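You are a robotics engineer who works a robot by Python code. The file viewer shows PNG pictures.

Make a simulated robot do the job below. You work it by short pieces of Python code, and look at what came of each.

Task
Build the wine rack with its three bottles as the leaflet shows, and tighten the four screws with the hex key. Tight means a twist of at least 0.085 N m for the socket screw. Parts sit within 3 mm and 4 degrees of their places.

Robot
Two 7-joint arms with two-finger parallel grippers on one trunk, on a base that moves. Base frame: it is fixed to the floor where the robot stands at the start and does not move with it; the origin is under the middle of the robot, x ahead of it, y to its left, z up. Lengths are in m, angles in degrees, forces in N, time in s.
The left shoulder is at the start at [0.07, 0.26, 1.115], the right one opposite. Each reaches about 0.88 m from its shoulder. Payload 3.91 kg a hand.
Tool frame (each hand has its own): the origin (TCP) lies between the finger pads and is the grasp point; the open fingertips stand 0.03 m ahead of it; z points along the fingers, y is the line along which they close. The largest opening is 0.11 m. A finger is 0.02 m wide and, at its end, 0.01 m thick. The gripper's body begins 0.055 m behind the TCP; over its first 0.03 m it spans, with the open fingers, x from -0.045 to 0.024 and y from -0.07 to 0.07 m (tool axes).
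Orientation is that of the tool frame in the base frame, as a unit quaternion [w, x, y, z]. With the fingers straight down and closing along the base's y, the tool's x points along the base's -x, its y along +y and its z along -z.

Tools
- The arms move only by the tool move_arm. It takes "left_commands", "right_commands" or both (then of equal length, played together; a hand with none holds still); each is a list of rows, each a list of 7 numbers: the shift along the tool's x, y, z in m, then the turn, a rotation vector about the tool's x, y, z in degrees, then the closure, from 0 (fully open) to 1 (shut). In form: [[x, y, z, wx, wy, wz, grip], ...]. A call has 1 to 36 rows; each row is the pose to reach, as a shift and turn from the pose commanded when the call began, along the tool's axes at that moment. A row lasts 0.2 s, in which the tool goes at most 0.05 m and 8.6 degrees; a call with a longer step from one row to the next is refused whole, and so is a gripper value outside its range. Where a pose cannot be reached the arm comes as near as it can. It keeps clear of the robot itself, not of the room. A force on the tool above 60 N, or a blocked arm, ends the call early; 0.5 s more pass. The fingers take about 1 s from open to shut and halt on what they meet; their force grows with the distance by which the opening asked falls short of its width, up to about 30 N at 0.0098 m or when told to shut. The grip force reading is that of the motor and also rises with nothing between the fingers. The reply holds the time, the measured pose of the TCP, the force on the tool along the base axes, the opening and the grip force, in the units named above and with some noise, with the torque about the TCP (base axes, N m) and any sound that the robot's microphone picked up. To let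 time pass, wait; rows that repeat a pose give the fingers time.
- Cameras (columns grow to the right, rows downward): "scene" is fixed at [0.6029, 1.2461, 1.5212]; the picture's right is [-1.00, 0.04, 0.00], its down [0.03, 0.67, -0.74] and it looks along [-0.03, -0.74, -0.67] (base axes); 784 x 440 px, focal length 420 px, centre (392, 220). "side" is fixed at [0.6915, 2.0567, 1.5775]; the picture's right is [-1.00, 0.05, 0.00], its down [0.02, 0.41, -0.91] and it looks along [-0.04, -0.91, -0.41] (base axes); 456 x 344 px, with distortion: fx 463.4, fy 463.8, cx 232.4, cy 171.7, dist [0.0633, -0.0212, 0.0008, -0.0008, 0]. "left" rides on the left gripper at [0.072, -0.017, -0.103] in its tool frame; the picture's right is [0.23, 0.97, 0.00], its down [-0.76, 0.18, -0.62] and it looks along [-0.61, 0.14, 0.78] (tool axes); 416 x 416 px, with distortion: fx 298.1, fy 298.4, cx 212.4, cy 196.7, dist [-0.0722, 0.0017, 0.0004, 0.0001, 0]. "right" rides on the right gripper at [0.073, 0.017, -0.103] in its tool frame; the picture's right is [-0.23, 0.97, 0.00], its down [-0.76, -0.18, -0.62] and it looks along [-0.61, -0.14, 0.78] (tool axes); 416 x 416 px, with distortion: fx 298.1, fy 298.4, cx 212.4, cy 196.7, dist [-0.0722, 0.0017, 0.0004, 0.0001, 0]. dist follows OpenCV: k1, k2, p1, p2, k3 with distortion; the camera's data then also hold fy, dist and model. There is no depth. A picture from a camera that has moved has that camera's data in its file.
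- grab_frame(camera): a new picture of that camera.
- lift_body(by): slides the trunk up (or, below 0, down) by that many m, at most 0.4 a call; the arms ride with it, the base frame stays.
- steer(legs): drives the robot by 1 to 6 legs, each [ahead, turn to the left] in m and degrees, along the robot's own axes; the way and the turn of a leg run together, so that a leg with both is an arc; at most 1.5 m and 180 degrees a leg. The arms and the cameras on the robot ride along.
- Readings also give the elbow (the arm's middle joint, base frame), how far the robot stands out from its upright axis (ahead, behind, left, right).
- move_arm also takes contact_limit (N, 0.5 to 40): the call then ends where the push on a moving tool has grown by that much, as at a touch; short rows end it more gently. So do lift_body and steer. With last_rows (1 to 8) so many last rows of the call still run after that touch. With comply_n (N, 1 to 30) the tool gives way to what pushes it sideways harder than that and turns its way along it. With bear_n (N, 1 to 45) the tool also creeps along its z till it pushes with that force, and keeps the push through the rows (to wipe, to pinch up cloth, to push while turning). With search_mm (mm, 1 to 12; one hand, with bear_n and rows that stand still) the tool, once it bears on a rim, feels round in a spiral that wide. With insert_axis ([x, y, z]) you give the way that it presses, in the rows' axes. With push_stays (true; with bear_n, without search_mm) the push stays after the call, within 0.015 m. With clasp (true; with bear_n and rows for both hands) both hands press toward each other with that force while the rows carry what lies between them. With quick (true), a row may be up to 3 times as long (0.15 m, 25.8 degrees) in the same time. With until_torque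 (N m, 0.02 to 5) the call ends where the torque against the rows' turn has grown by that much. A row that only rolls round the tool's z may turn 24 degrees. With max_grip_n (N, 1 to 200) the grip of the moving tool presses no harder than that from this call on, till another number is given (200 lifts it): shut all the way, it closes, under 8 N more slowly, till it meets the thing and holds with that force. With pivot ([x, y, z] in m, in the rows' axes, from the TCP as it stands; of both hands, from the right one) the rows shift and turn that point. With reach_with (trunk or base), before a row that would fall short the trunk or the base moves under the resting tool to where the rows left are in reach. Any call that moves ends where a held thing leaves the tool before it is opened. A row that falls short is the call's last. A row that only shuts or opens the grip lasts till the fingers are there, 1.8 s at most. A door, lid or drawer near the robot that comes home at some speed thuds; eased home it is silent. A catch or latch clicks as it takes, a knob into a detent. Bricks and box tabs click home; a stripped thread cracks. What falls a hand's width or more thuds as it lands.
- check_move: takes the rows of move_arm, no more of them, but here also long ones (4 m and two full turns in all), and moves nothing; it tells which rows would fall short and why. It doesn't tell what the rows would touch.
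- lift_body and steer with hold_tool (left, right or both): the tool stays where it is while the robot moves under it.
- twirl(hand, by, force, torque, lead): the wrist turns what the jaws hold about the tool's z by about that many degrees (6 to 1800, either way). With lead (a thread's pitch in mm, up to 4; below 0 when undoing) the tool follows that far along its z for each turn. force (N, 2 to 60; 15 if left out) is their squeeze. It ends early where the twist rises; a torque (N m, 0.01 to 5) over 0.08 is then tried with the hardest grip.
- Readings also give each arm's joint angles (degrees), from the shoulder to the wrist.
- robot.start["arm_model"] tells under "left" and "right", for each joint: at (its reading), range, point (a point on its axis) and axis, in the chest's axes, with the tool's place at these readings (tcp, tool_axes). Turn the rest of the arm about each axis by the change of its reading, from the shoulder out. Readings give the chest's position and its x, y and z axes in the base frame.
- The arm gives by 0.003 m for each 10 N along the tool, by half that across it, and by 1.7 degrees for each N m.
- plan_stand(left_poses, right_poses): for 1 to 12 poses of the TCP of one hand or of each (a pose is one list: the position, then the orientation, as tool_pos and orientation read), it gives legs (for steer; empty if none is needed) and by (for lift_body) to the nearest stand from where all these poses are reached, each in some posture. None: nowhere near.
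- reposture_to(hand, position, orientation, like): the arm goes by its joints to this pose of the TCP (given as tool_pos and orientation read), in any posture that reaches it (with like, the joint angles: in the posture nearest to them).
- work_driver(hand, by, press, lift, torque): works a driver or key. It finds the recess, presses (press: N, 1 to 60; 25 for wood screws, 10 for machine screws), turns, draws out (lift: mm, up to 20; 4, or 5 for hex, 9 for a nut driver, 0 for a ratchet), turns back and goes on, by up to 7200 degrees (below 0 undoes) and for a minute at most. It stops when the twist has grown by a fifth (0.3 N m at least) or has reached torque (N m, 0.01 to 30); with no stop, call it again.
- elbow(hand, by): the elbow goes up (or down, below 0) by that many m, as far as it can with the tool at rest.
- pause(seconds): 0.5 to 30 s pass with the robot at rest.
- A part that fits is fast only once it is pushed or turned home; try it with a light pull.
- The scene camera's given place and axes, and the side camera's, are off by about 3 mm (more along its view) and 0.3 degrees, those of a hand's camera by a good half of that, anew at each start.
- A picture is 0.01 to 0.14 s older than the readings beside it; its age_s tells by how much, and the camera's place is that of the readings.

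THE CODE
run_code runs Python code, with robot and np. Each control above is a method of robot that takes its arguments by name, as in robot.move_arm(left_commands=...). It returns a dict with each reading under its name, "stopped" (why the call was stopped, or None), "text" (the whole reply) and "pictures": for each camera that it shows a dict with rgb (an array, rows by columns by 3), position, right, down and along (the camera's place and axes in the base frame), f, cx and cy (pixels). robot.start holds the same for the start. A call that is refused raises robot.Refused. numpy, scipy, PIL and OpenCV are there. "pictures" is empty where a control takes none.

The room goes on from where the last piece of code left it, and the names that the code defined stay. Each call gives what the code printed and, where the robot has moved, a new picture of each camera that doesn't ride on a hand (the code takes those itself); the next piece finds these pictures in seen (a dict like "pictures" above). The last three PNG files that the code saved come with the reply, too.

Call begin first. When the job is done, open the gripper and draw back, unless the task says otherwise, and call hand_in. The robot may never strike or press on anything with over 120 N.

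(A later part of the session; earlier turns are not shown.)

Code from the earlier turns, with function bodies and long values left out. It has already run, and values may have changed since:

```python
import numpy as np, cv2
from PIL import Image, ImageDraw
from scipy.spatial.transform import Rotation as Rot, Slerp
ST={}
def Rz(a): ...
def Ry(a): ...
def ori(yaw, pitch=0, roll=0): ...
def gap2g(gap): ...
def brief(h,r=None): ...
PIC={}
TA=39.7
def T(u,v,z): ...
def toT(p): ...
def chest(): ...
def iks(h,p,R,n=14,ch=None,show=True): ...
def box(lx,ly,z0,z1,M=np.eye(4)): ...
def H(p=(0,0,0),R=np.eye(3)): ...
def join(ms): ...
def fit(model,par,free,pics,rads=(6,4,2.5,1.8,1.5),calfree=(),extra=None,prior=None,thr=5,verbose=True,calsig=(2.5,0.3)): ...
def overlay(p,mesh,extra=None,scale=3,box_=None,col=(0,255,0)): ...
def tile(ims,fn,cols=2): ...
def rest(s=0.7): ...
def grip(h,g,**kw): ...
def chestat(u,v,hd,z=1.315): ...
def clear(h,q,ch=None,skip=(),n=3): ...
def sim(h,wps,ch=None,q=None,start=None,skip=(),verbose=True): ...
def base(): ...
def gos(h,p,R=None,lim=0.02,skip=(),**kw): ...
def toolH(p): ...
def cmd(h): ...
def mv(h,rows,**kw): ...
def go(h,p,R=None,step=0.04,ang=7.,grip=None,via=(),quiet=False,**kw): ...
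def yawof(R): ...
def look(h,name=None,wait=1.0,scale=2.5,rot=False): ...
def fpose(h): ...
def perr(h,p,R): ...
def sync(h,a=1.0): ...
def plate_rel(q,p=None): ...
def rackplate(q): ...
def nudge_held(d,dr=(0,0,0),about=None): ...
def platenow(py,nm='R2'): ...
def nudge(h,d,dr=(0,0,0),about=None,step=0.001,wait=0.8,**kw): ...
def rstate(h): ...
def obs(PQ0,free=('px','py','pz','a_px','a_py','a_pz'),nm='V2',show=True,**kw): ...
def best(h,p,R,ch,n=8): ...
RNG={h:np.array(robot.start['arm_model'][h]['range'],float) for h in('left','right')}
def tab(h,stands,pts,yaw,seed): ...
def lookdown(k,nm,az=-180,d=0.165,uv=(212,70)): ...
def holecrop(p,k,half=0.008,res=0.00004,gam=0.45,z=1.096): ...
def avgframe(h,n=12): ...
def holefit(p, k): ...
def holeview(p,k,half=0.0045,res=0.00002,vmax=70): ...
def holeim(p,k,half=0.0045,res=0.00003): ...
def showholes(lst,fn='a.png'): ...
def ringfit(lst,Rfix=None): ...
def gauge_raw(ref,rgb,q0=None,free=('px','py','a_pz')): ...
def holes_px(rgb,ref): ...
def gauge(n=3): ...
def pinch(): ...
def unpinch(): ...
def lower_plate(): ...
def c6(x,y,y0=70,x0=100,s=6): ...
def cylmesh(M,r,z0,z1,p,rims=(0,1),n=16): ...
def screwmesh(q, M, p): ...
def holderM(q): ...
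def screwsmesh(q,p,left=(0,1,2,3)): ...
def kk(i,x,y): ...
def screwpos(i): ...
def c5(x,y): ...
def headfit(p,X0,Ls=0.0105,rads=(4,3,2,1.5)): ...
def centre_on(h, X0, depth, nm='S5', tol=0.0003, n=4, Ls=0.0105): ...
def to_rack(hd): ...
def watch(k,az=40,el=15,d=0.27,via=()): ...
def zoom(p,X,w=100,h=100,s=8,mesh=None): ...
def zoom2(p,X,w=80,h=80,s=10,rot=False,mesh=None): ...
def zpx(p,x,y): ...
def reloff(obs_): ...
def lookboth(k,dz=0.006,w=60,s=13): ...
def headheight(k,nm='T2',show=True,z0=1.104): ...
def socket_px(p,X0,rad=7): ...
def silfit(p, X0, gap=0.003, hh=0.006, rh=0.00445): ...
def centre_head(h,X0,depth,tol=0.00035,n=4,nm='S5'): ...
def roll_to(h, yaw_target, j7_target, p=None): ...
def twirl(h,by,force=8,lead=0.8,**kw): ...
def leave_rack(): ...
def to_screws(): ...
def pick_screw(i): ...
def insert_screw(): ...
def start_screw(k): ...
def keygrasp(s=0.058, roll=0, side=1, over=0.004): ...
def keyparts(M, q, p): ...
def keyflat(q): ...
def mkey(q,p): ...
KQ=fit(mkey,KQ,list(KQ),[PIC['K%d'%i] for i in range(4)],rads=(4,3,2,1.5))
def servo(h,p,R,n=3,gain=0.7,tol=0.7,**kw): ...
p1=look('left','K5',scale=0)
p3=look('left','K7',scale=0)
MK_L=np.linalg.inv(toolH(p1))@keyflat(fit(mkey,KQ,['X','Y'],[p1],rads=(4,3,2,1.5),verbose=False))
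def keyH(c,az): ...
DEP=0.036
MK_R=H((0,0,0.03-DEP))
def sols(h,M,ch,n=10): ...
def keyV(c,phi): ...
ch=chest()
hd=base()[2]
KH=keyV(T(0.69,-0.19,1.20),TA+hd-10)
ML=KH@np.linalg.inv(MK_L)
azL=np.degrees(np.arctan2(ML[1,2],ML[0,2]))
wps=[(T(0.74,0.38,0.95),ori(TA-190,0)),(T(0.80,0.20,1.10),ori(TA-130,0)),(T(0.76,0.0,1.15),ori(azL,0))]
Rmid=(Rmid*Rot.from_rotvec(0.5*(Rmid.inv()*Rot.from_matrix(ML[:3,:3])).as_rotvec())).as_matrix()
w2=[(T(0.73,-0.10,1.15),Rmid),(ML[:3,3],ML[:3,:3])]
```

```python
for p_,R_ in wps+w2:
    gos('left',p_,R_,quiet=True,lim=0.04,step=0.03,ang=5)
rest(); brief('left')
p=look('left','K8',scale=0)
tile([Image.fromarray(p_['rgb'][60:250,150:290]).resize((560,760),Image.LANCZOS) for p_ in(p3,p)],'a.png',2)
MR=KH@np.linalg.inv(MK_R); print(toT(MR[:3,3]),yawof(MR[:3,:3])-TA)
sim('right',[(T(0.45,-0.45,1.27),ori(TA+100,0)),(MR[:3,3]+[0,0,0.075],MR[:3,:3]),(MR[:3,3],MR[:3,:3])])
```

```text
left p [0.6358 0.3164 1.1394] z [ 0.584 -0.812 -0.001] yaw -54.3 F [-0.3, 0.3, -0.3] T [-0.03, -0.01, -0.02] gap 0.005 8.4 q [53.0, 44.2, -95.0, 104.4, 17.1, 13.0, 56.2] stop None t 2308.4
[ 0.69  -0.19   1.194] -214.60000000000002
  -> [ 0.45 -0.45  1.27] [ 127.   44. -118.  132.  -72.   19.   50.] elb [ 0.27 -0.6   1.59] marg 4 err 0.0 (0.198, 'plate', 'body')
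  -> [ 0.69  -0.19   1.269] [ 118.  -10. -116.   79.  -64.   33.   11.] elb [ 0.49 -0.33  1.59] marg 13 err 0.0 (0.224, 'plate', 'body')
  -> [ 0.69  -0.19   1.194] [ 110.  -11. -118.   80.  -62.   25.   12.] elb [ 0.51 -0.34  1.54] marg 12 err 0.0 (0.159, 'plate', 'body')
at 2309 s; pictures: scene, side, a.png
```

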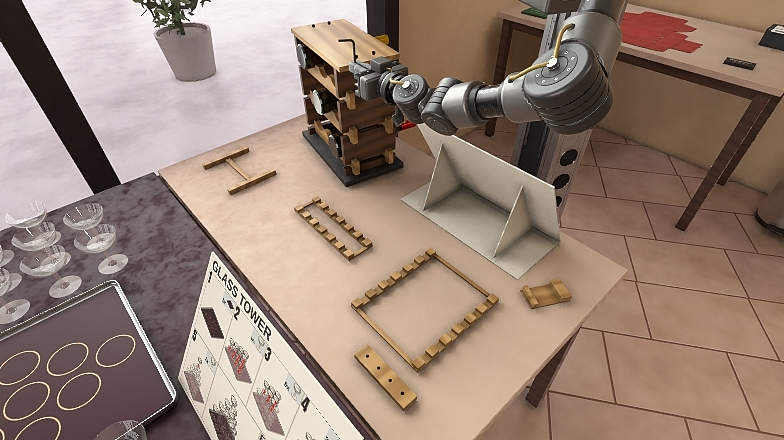

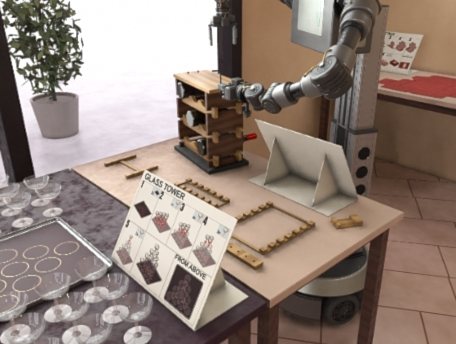

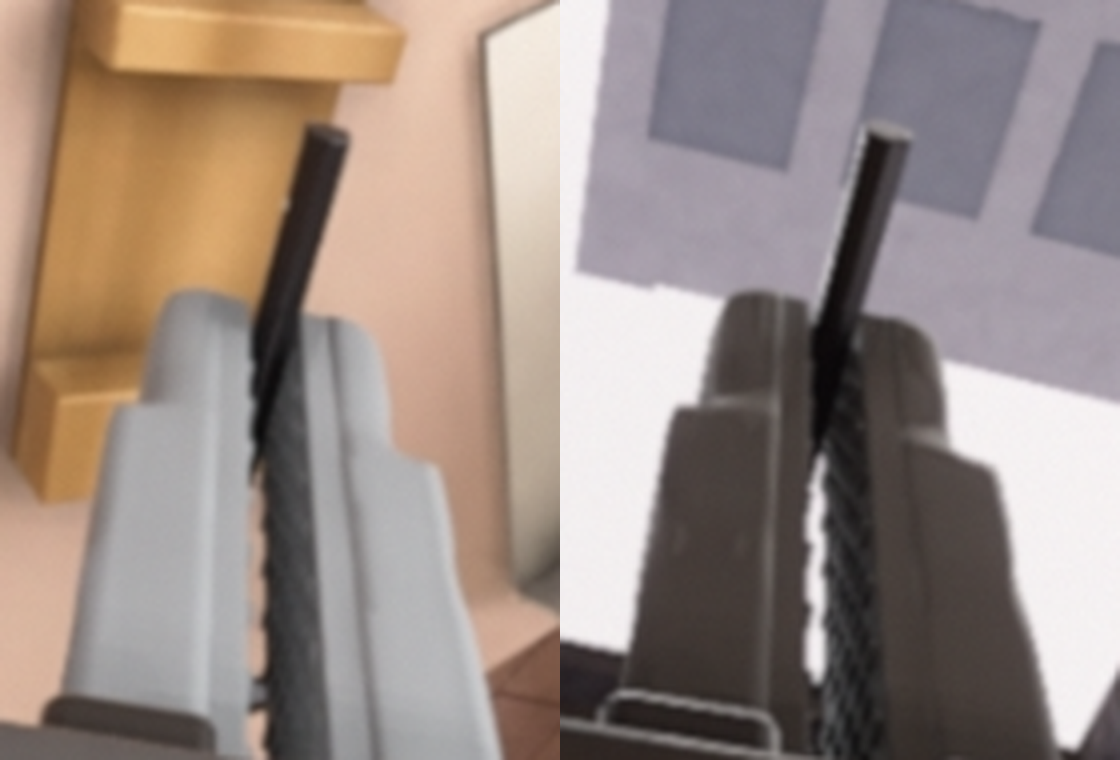

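```python
yR=yawof(MR[:3,:3]); PH=MR[:3,3]+[0,0,0.07]
gos('right',PH,MR[:3,:3],via=[(T(0.47,-0.45,1.26),ori(TA+100,0)),(T(0.62,-0.27,1.27),ori(yR-10,0))],quiet=True,grip=0.3,step=0.03); rest(); brief('right')
look('right','J0',scale=0)
for n,dy in(('J1',-70),('J2',60)):
    try:
        if n=='J2': gos('right',PH,ori(yR,0),quiet=True)
        gos('right',PH,ori(yR+dy,0),quiet=True); look('right',n,scale=0); brief('right')
    except RuntimeError as e: print(n,e)
gos('right',PH,ori(yR,0),quiet=True)
pl=look('left','K8',scale=0); Mk=toolH(pl)@MK_L
def keyM(q): return H((q['X'],q['Y'],q['Z']),Rot.from_rotvec([q['a_x'],q['a_y'],q['a_z']],degrees=True).as_matrix()@KH[:3,:3])
def mkey2(q,p): return keyparts(keyM(q),q,p)
mkey2.perpic=True
e=Rot.from_matrix(Mk[:3,:3]@KH[:3,:3].T).as_rotvec(degrees=True)
K2=dict(X=Mk[0,3],Y=Mk[1,3],Z=Mk[2,3],a_x=e[0],a_y=e[1],a_z=e[2],L=0.0914,S=0.035,rk=0.0025); print(K2)
tile([overlay(PIC[n],mkey2(K2,PIC[n]),scale=3,box_=(110,20,310,240)) for n in('J1','J0','J2') if n in PIC],'a.png',3)
```

```text
right p [0.6496 0.2954 1.2645] z [-0.004  0.004 -1.   ] yaw -174.8 F [0.3, 0.5, 0.3] T [-0.01, 0.03, -0.03] gap 0.077 0.0 q [118.4, -10.6, -116.5, 79.8, -62.7, 32.9, 11.8] stop None t 2314.8
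right p [0.6501 0.2957 1.2644] z [-0.002  0.001 -1.   ] yaw 115.3 F [0.3, -0.7, 0.7] T [-0.03, -0.01, 0.02] gap 0.077 0.0 q [115.5, -10.0, -111.9, 78.0, -69.1, 29.9, 78.5] stop None t 2319.6
right p [0.6526 0.2956 1.2648] z [-0.001 -0.003 -1.   ] yaw -114.9 F [0.5, 0.6, -0.1] T [-0.01, 0.0, -0.05] gap 0.077 0.0 q [123.2, -12.7, -125.0, 81.7, -51.2, 37.8, -42.7] stop None t 2325.4
{'X': np.float64(0.6507290052008372), 'Y': np.float64(0.2961330400953536), 'Z': np.float64(1.197207457887923), 'a_x': np.float64(-0.01679236554367811), 'a_y': np.float64(-0.02921895355232215), 'a_z': np.float64(0.37690902913214824), 'L': 0.0914, 'S': 0.035, 'rk': 0.0025}
at 2329 s; pictures: scene, side, a.png
```

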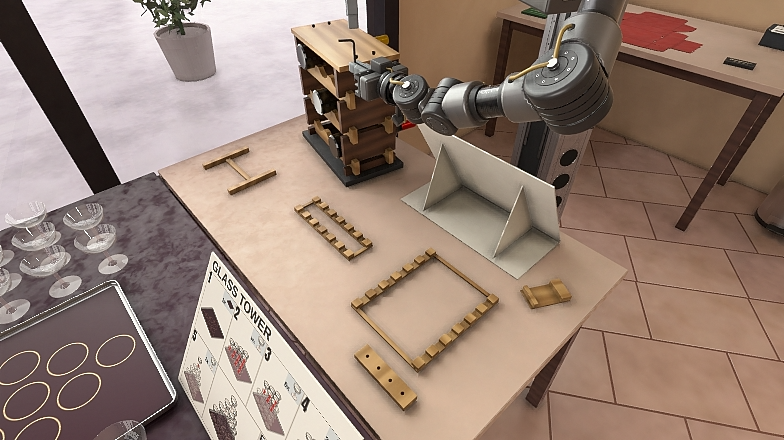

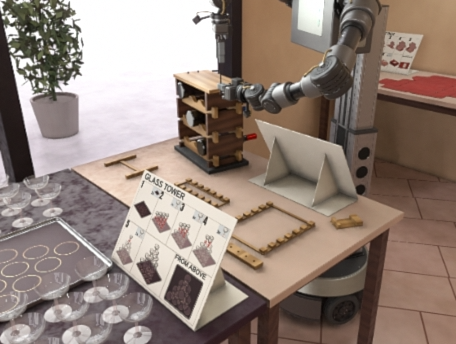

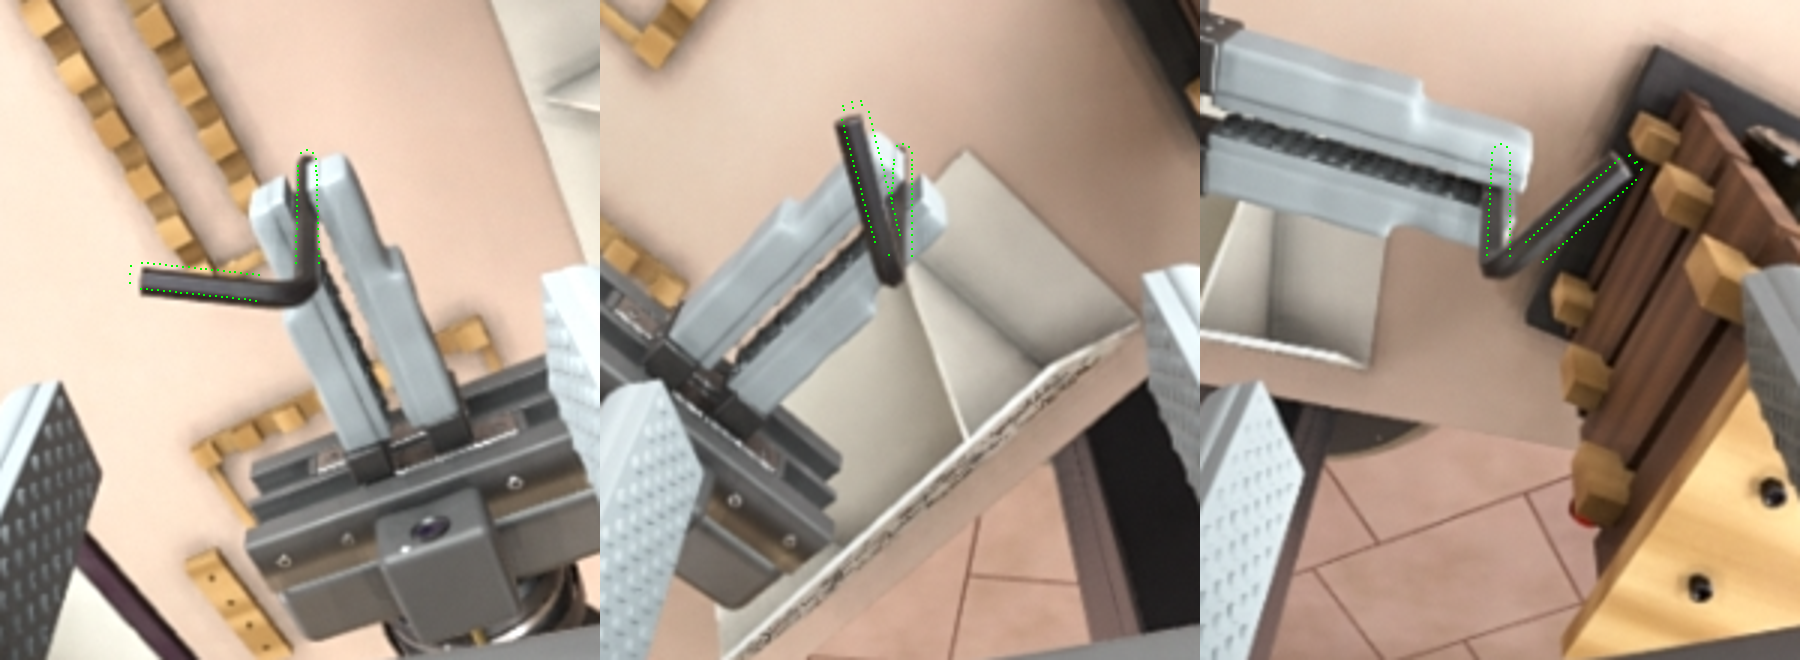

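```python
def keytop(q,p,Lv=0.044):
    M=keyM(q); return join([cylmesh(M,q['rk'],0.008,Lv,p,rims=()),cylmesh(M@H((0,0,0),Ry(90)),q['rk'],0.008,q['S'],p,rims=(1,))])
keytop.perpic=True
look('right','J3',scale=0)
pics=[PIC[n] for n in('J1','J0','J2','J3')]
K3=fit(keytop,dict(K2,S=0.033),['X','Y','Z','a_z','S','rk'],pics,rads=(6,4,3,2,1.5))
print((np.array([K3[k_]-K2[k_] for k_ in'XYZ'])*1000).round(1))
tile([overlay(PIC[n],keytop(K3,PIC[n]),scale=4,box_=(140,30,280,150)) for n in('J1','J3','J2')],'a.png',3)
```

```text
fit X=0.6502(+-0.15) Y=0.2979(+-0.11) Z=1.1970(+-0.18) a_z=-0.3081(+-0.29) S=0.0336(+-0.30) rk=0.0026(+-0.05)
  n/med [(39, 0.38), (36, 0.23), (40, 0.2), (34, 0.33)] {}
[-0.6  1.8 -0.2]
at 2330 s; pictures: scene, side, a.png
```

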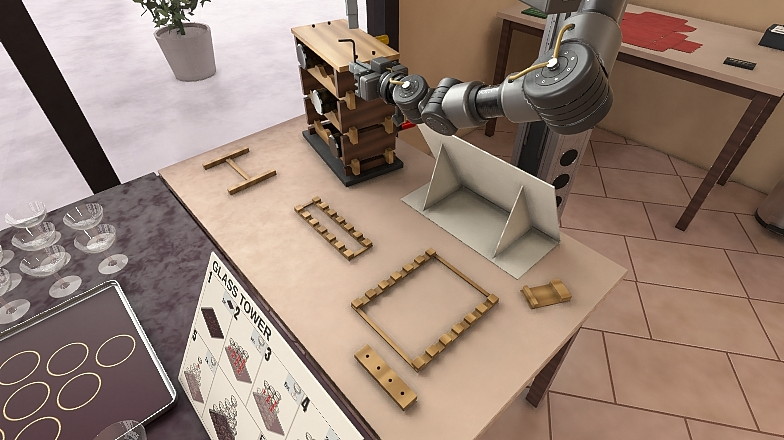

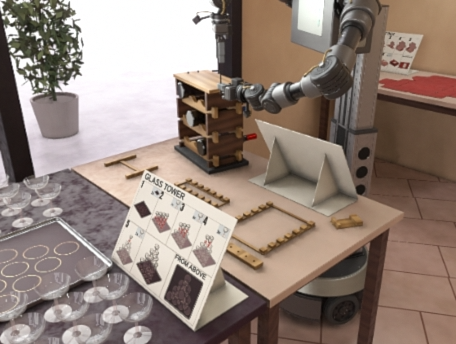

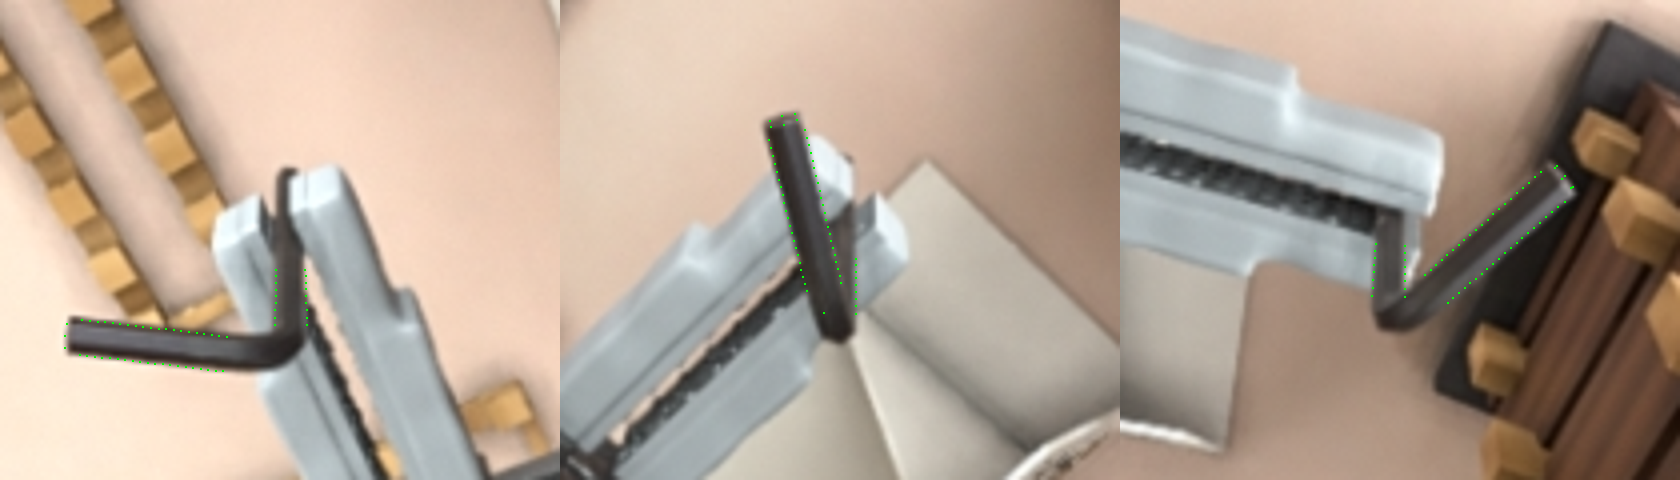

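```python
MR=keyM(K3)@np.linalg.inv(MK_R)
sync('right')
go('right',MR[:3,3]+[0,0,0.045],MR[:3,:3],step=0.006,quiet=True,grip=gap2g(0.022)); rest(); print(perr('right',MR[:3,3]+[0,0,0.045],MR[:3,:3]))
r=go('right',MR[:3,3],MR[:3,:3],step=0.004,quiet=True,contact_limit=2.5); print(r['stopped']); rest(); brief('right'); brief('left')
def key_in_right(nm='J4',free=('X','Y','a_z')):
    p=look('right',nm,scale=0,wait=0.6)
    q=fit(keytop,K3,list(free),[p],rads=(6,4,3,2,1.5),verbose=False)
    M=np.linalg.inv(toolH(p))@keyM(q); print('key in right tool',(M[:3,3]*1000).round(2),Rot.from_matrix(M[:3,:3]).as_rotvec(degrees=True).round(2))
    overlay(p,keytop(q,p),scale=5,box_=(130,40,290,230)).save('a.png'); return M
M=key_in_right()
```

```text
(array([ 1.2437,  1.6526, -0.6945]), array([0.0202, 0.3249, 0.3298]))
None
right p [0.6516 0.2966 1.1914] z [ 0.008 -0.002 -1.   ] yaw -175.5 F [0.1, -0.2, -0.8] T [-0.01, 0.0, 0.0] gap 0.0222 0.0 q [109.5, -11.5, -117.8, 78.8, -62.2, 24.5, 12.2] stop None t 2335.2
left p [0.6358 0.3167 1.1394] z [ 0.585 -0.811 -0.   ] yaw -54.2 F [0.6, -0.6, 0.0] T [-0.03, -0.01, -0.02] gap 0.005 7.3 q [53.0, 44.2, -95.0, 104.3, 17.2, 13.0, 56.2] stop None t 2335.2
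key in right tool [-1.78 -1.88 -5.37] [ 0.13 -0.34 -1.24]
at 2336 s; pictures: scene, side, a.png
```

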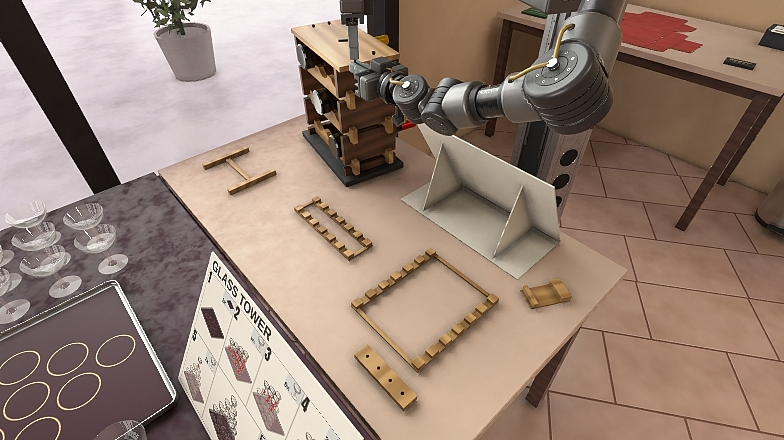

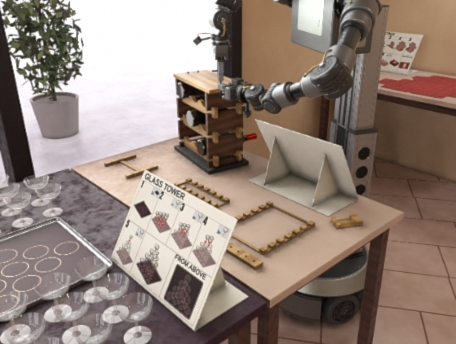

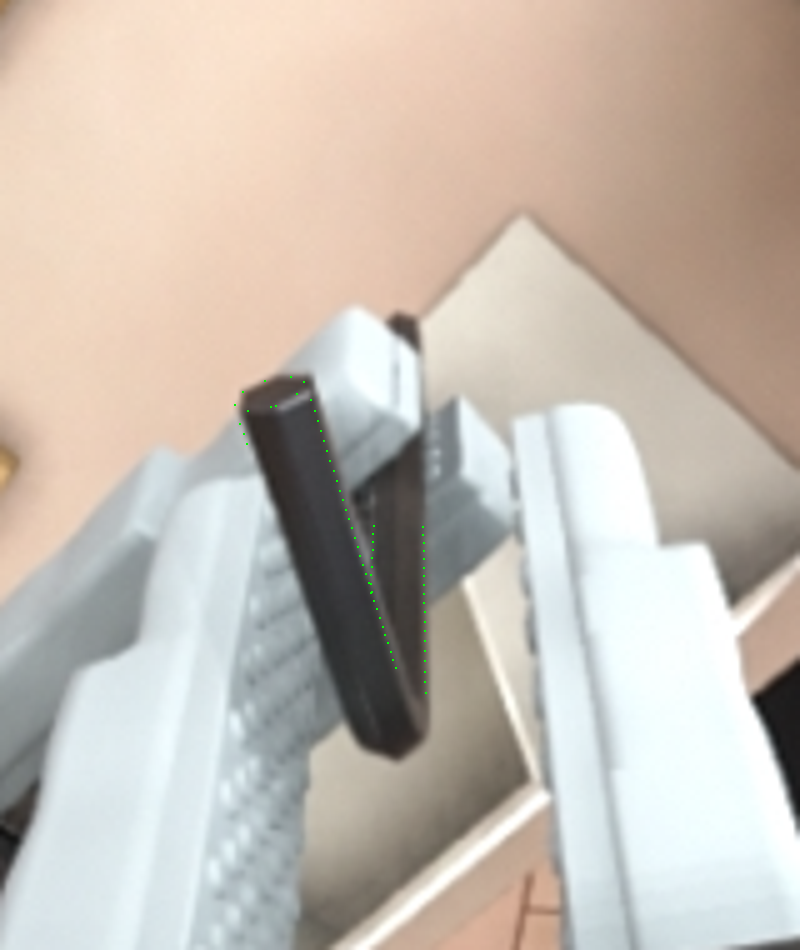

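```python
for i in range(5):
    e=M[:3,3]-np.array([0,0,0.03-DEP]); er=Rot.from_matrix(M[:3,:3]).as_rotvec(degrees=True)
    if np.abs(e[:2]).max()<0.00035 and np.abs(er[:2]).max()<0.3 and abs(er[2])<0.8: break
    g_=0.7 if i==0 else 0.5
    pc,Rc_=cmd('right'); go('right',pc+g_*Rc_@e,Rc_@Rot.from_rotvec(g_*er,degrees=True).as_matrix(),step=0.0007,ang=0.4,quiet=True)
    M=key_in_right()
brief('right'); brief('left')
```

```text
key in right tool [ 0.05  0.32 -6.68] [0.03 0.18 0.41]
right p [0.6498 0.2988 1.19  ] z [-0.002 -0.002 -1.   ] yaw -174.5 F [1.1, 0.5, -0.3] T [0.01, 0.03, -0.02] gap 0.0222 0.0 q [109.5, -11.8, -117.9, 78.4, -62.0, 25.0, 11.2] stop None t 2337.1
left p [0.6358 0.3167 1.1394] z [ 0.584 -0.812  0.001] yaw -54.3 F [-0.2, -0.8, 0.1] T [-0.01, 0.0, 0.0] gap 0.005 7.6 q [53.0, 44.2, -95.0, 104.3, 17.2, 13.0, 56.2] stop None t 2337.1
at 2337 s; pictures: scene, side, a.png
```

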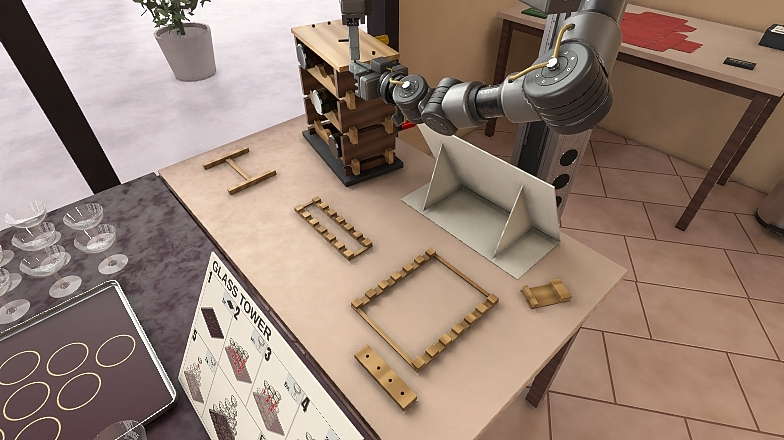

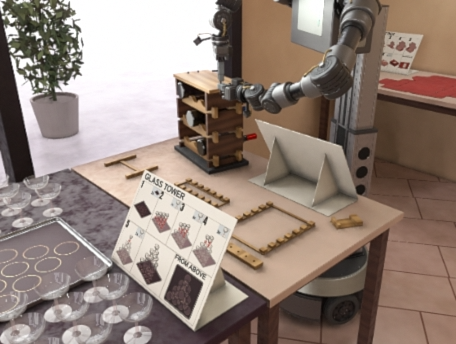

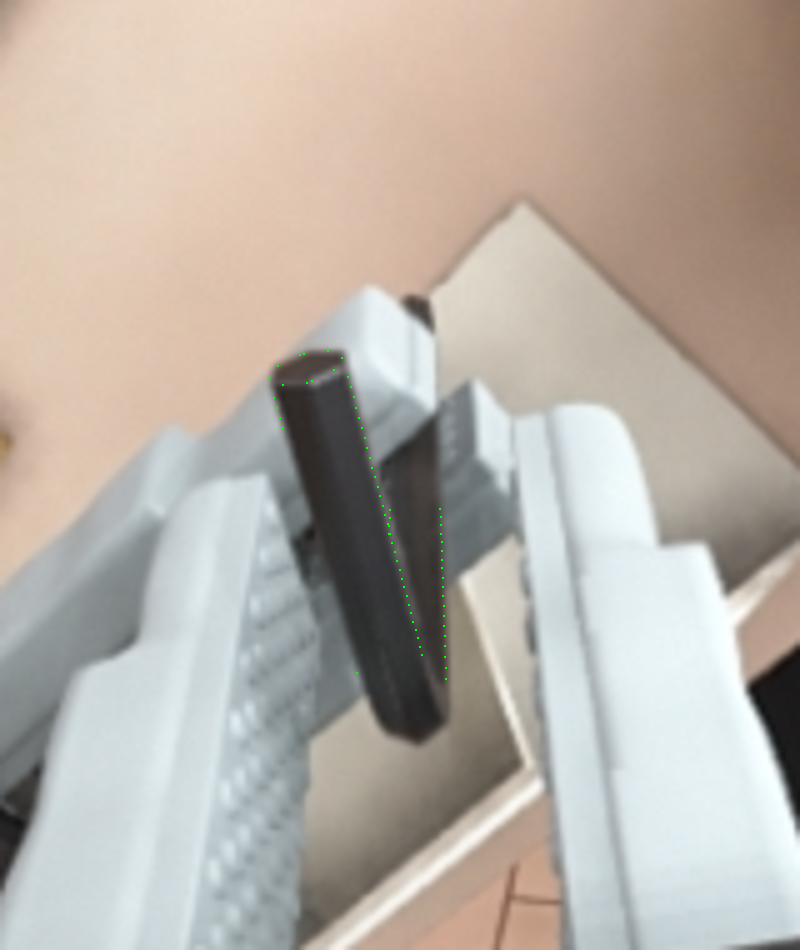

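```python
r=mv('right',[[0,0,0,0,0,0,g] for g in [0.85,0.9]]); rest(0.5)
r=grip('right',1.0,max_grip_n=200); rest(1.0); brief('right'); brief('left')
p=look('right','J5',scale=0); Image.fromarray(p['rgb'][40:230,130:290]).resize((800,950),Image.LANCZOS).save('a.png')
```

```text
right p [0.6508 0.2989 1.1906] z [-0.004 -0.004 -1.   ] yaw -174.5 F [0.2, -1.6, 0.8] T [-0.04, 0.03, 0.01] gap 0.0048 30.2 q [109.5, -11.8, -117.9, 78.4, -62.1, 25.2, 11.2] stop None t 2340.4
left p [0.6367 0.3174 1.1399] z [ 0.585 -0.811 -0.   ] yaw -54.2 F [1.0, 0.9, -0.9] T [-0.01, 0.01, 0.05] gap 0.005 7.8 q [52.9, 44.2, -95.0, 104.3, 17.2, 13.0, 56.2] stop None t 2340.4
at 2341 s; pictures: scene, side, a.png
```

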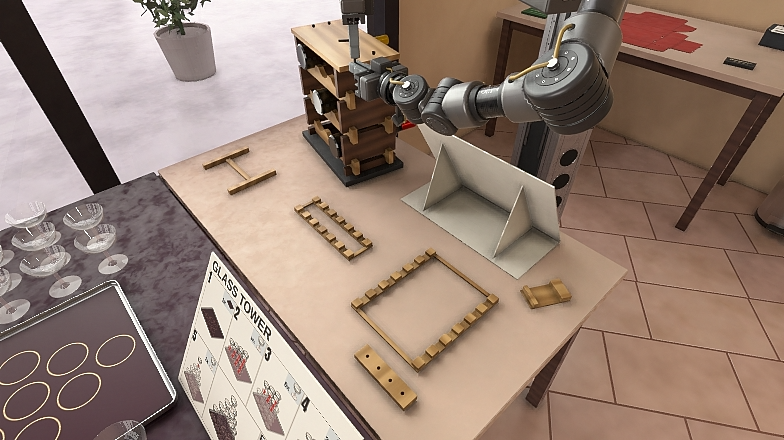

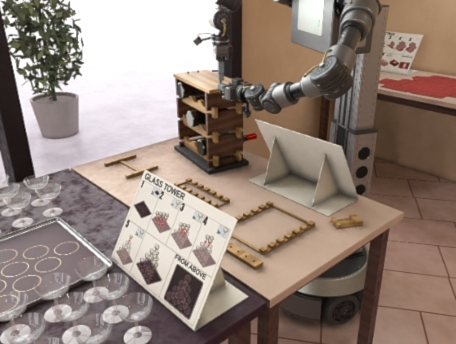

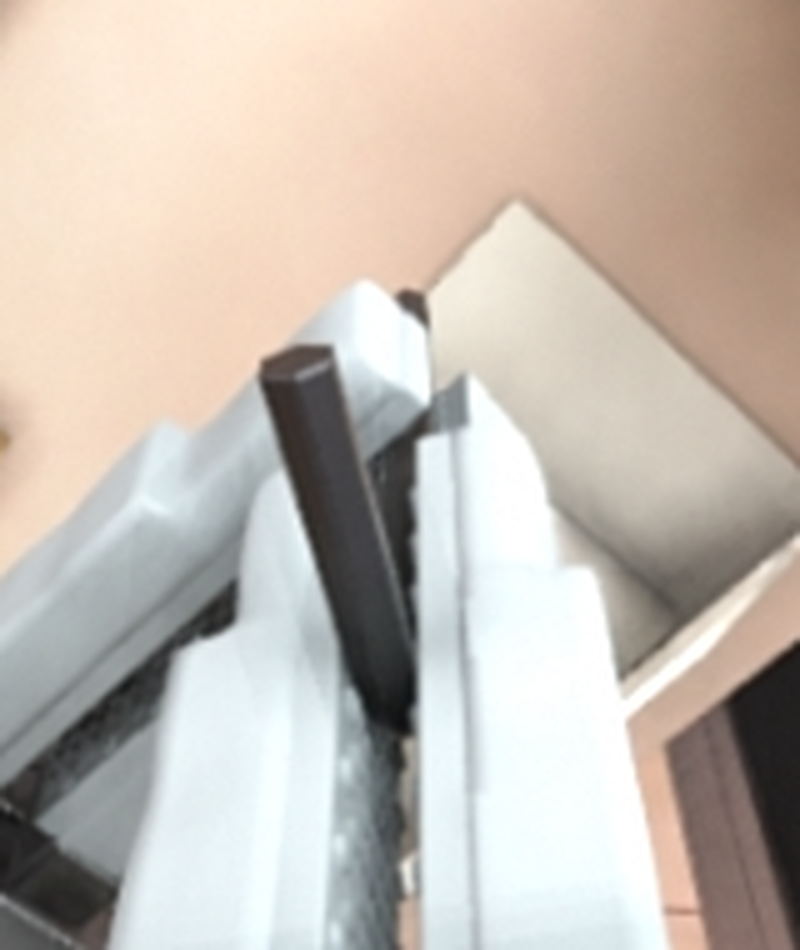

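```python
HANDOVER=dict(L=fpose('left'),R=fpose('right'),base=base(),qL=list(ST['left_joint angles']),qR=list(ST['right_joint angles']))
r=mv('left',[[0,0,0,0,0,0,g] for g in [0.92,0.85,0.75,0.65]]); rest(0.5); brief('left'); brief('right')
pc,Rc_=cmd('left'); go('left',pc-Rc_[:,2]*0.05,Rc_,step=0.008,quiet=True,contact_limit=3); grip('left',0.0); rest()
pl=look('left','J6',scale=0); pr=look('right','J7',scale=0,wait=0)
Mk=toolH(pr)@H((0,0,-0.0067))
KD=dict(L=0.0914,S=0.0336,rk=0.0026)
tile([overlay(pl,keyparts(Mk,KD,pl),scale=3,box_=(80,0,340,260)),overlay(pr,keyparts(Mk,KD,pr),scale=4,box_=(130,40,290,230))],'a.png')
```

```text
left p [0.6373 0.3174 1.1377] z [ 0.578 -0.816  0.   ] yaw -54.7 F [0.2, 0.2, -0.7] T [0.01, -0.01, 0.01] gap 0.0385 0.0 q [53.1, 44.1, -94.9, 103.9, 16.8, 13.7, 56.5] stop None t 2343.8
right p [0.6509 0.2991 1.1904] z [-0.002 -0.004 -1.   ] yaw -174.5 F [-0.1, 0.0, -1.1] T [0.03, -0.04, 0.01] gap 0.0048 29.6 q [109.5, -11.8, -117.8, 78.4, -62.1, 25.1, 11.3] stop None t 2343.8
at 2349 s; pictures: scene, side, a.png
```

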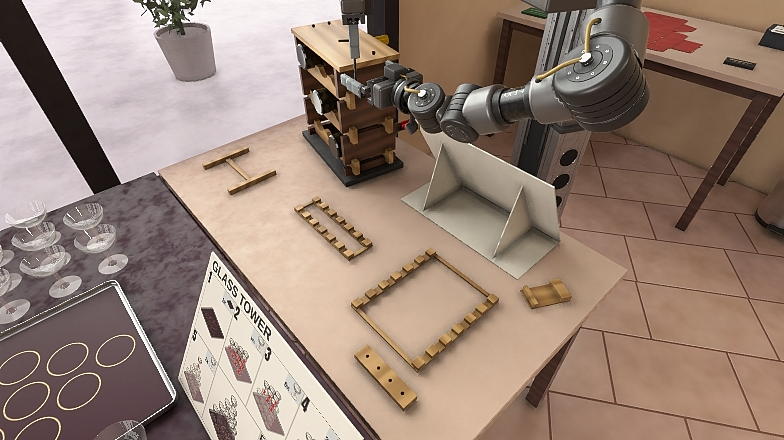

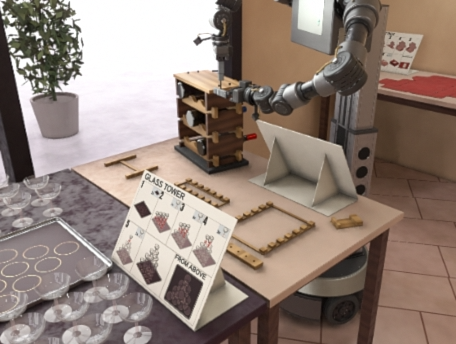

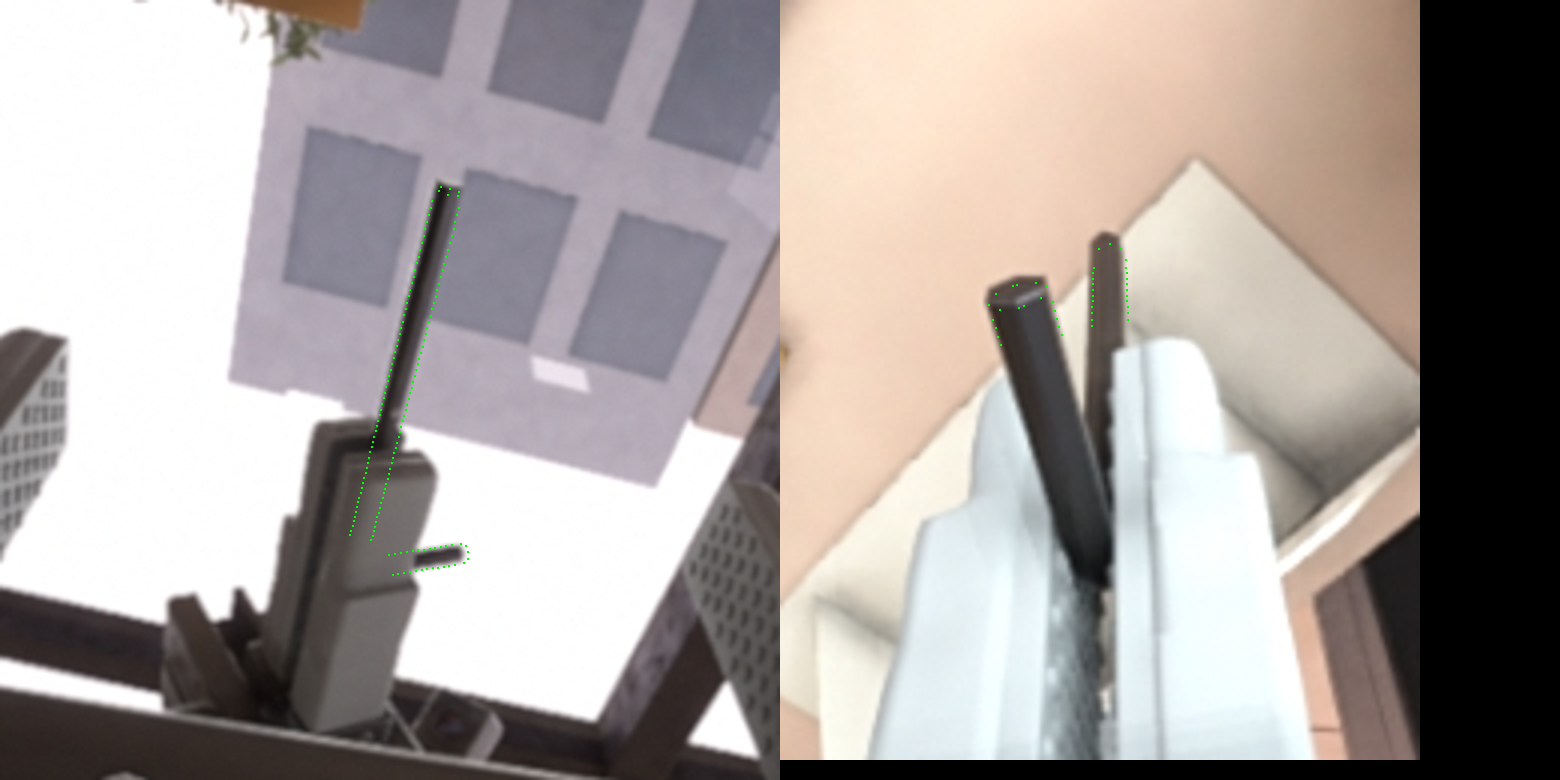

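```python
pc,_=cmd('right'); obs_=[]
def both(nm):
    pl=look('left',nm,scale=0,wait=0.8); pl['Mt']=H(*fpose('right')); obs_.append(pl)
for i,dy in enumerate((30,-60,-150)):
    gos('right',pc,ori(yR+dy,0),quiet=True,via=[(pc,ori(yR+dy/2,0))] if i==0 else [],lim=0.02); both('W%d'%i); brief('right')
def fingers(M,g=0.0048): return join([box(0.02,0.0105,0.001,0.029,M@H((0,s*(g/2+0.00525),0))) for s in(-1,1)])
def keyR(q): return H((q['x'],q['y'],q['z']),Rot.from_rotvec([q['a_x'],q['a_y'],0],degrees=True).as_matrix())
def mW(q,p):
    i=p['idx']; Mt=H((q['cx%d'%i],q['cy%d'%i],q['cz%d'%i]))@p['Mt']
    return join([cylmesh(Mt@keyR(q),q['rk'],0.039,q['L'],p,rims=(1,)),fingers(Mt)])
mW.perpic=True
W=dict(x=0.,y=0.,z=-0.0067,a_x=0.,a_y=0.,rk=0.0026,L=0.092); pr_={}
for i,p in enumerate(obs_):
    p['idx']=i
    for k_ in'xyz': W['c%s%d'%(k_,i)]=0.; pr_['c%s%d'%(k_,i)]=0.0007
W=fit(mW,W,['x','y','a_x','a_y','L','rk']+list(pr_),obs_,rads=(4,3,2,1.5),prior=pr_)
print('tip',(keyR(W)@[0,0,W['L'],1])[:3]*1000,'at fingertips',(keyR(W)@[0,0,0.037,1])[:3]*1000)
tile([overlay(p,mW(W,p),scale=4,box_=(160,40,300,230)) for p in obs_],'a.png',3)
```

```text
right p [0.6497 0.298  1.1916] z [ 0.001 -0.004 -1.   ] yaw -145.0 F [-0.5, 0.3, 0.5] T [-0.01, -0.02, -0.01] gap 0.0048 30.5 q [112.0, -13.1, -122.5, 79.8, -56.3, 27.4, -15.1] stop None t 2352.0
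right p [0.6491 0.2986 1.1902] z [ 0.001 -0.003 -1.   ] yaw 124.8 F [-0.9, 0.6, -0.2] T [-0.02, -0.01, -0.02] gap 0.0048 30.0 q [104.9, -10.6, -110.5, 76.0, -70.9, 19.8, 67.5] stop None t 2355.8
right p [0.6488 0.3008 1.1911] z [-0.001 -0.004 -1.   ] yaw 34.8 F [-0.5, -0.8, 0.3] T [-0.01, -0.03, -0.01] gap 0.0048 30.2 q [103.5, -10.4, -108.0, 75.0, -73.8, 18.1, 156.0] stop None t 2359.7
fit x=0.0008(+-0.19) y=-0.0005(+-0.23) a_x=-0.2172(+-0.18) a_y=0.3937(+-0.14) L=0.0916(+-0.35) rk=0.0022(+-0.03) cx0=-0.0039(+-0.92) cy0=0.0029(+-1.10) cz0=-0.0031(+-0.82) cx1=-0.0016(+-0.68) cy1=0.0011(+-0.78) cz1=-0.0003(+-0.53) cx2=-0.0022(+-0.69) cy2=0.0008(+-0.79) cz2=-0.0016(+-0.57)
  n/med [(149, 0.22), (153, 0.17), (149, 0.21)] {}
tip [ 1.4199 -0.1622 84.9318] at fingertips [ 1.0445 -0.3693 30.2989]
at 2360 s; pictures: scene, side, a.png
```

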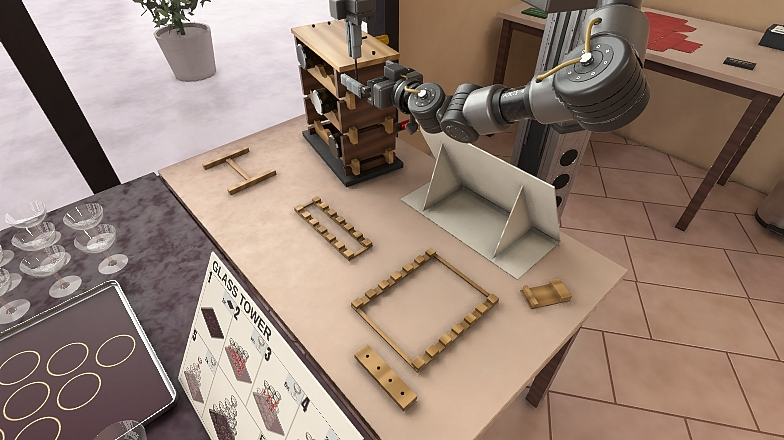

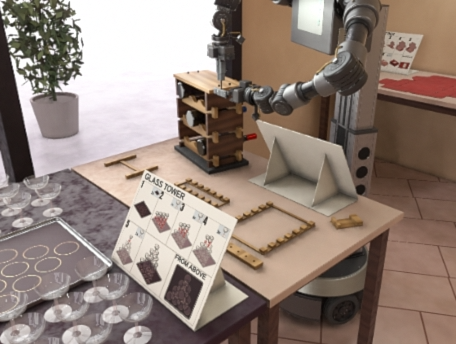

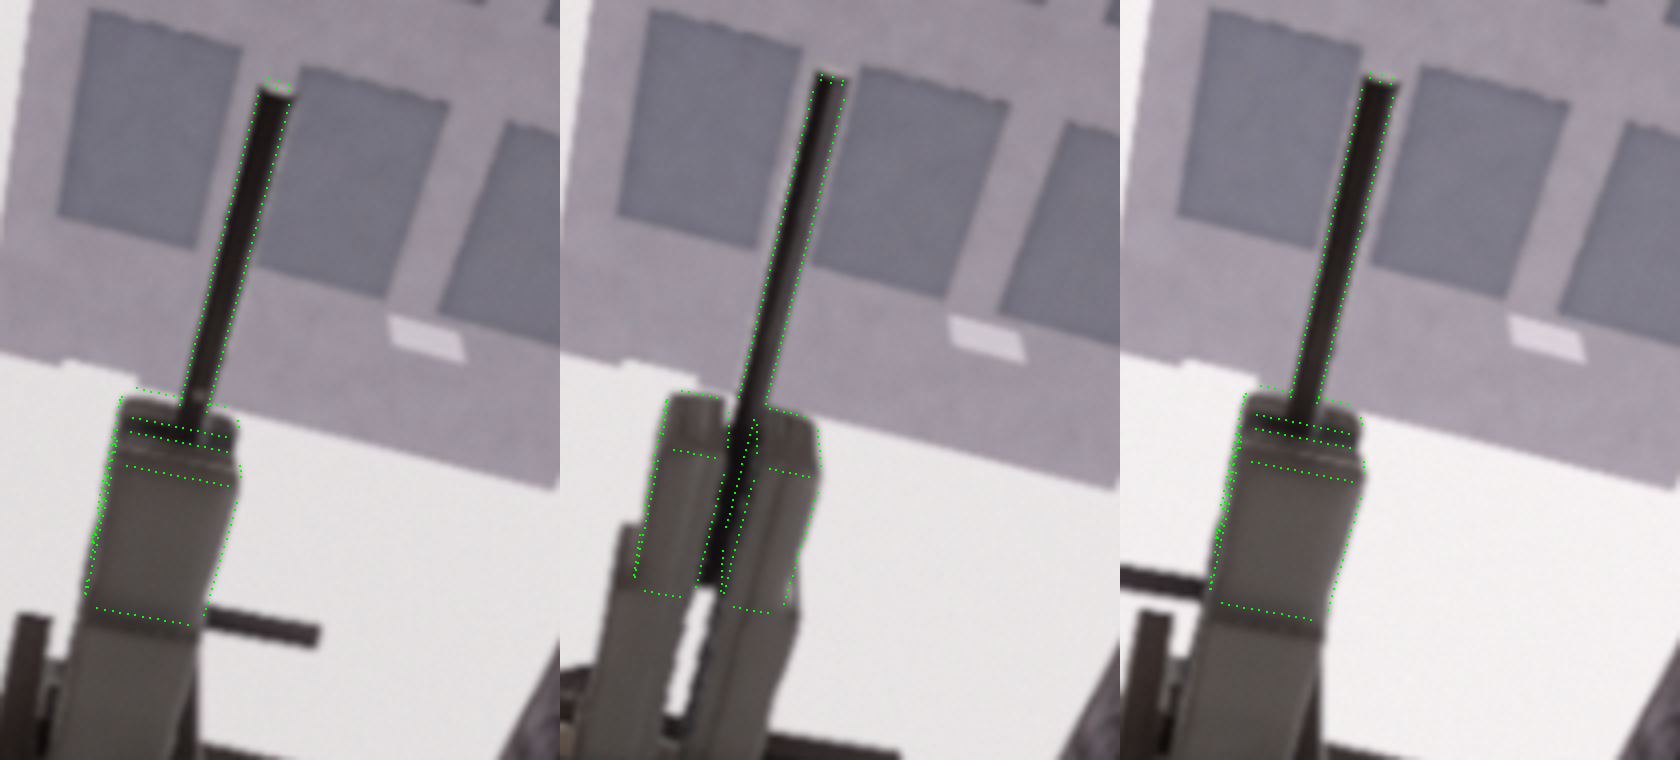

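```python
pR,RR=HANDOVER['R']; pL,RL=HANDOVER['L']
gos('right',pR,ori(yR-70,0),quiet=True); gos('right',pR,RR,quiet=True); rest(); servo('right',pR,RR,n=2)
pr0=look('right','J8',scale=0)
def left_to_key(nm='J9'):
    # where the long arm lies in the left tool, from the left picture (depth from the right arm)
    pl=look('left',nm,scale=0,wait=0.6); Mt=H(*fpose('right')); Mk=Mt@keyR(W)
    def m(q,p): return cylmesh(H(toolH(p)[:3,1]*q['dy'])@Mk,0.0024,0.072,0.0916,p,rims=())
    m.perpic=True
    q=fit(m,dict(dy=0.),['dy'],[pl],rads=(8,5,3,2),verbose=False)
    M=np.linalg.inv(toolH(pl))@H(toolH(pl)[:3,1]*q['dy'])@Mk; c=(M@[0,0,0.0584,1])[:3]; er=Rot.from_matrix(M[:3,:3]@MK_L[:3,:3].T).as_rotvec(degrees=True)
    print('grip point in left tool',(c*1000).round(1),er.round(2),'dy',round(q['dy']*1000,1))
    overlay(pl,m(q,pl),scale=4,box_=(120,30,320,250)).save('a.png'); return c,er
grip('left',0.7); c,er=left_to_key()
pc,Rc_=cmd('left'); r=go('left',pc+Rc_@(c-[0,0,0.0255]),Rc_,step=0.005,quiet=True,contact_limit=2.5); print(r['stopped']); c,er=left_to_key()
```

```text
err [-0.2 -0.3 -0.7] [0.14 0.12 0.15]
grip point in left tool [ 1.6  0.9 72.6] [-0.16 -0.5   0.13] dy -0.7
None
grip point in left tool [-1.8  0.6 25.8] [-0.36 -0.46  0.19] dy -1.5
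at 2372 s; pictures: scene, side, a.png
```

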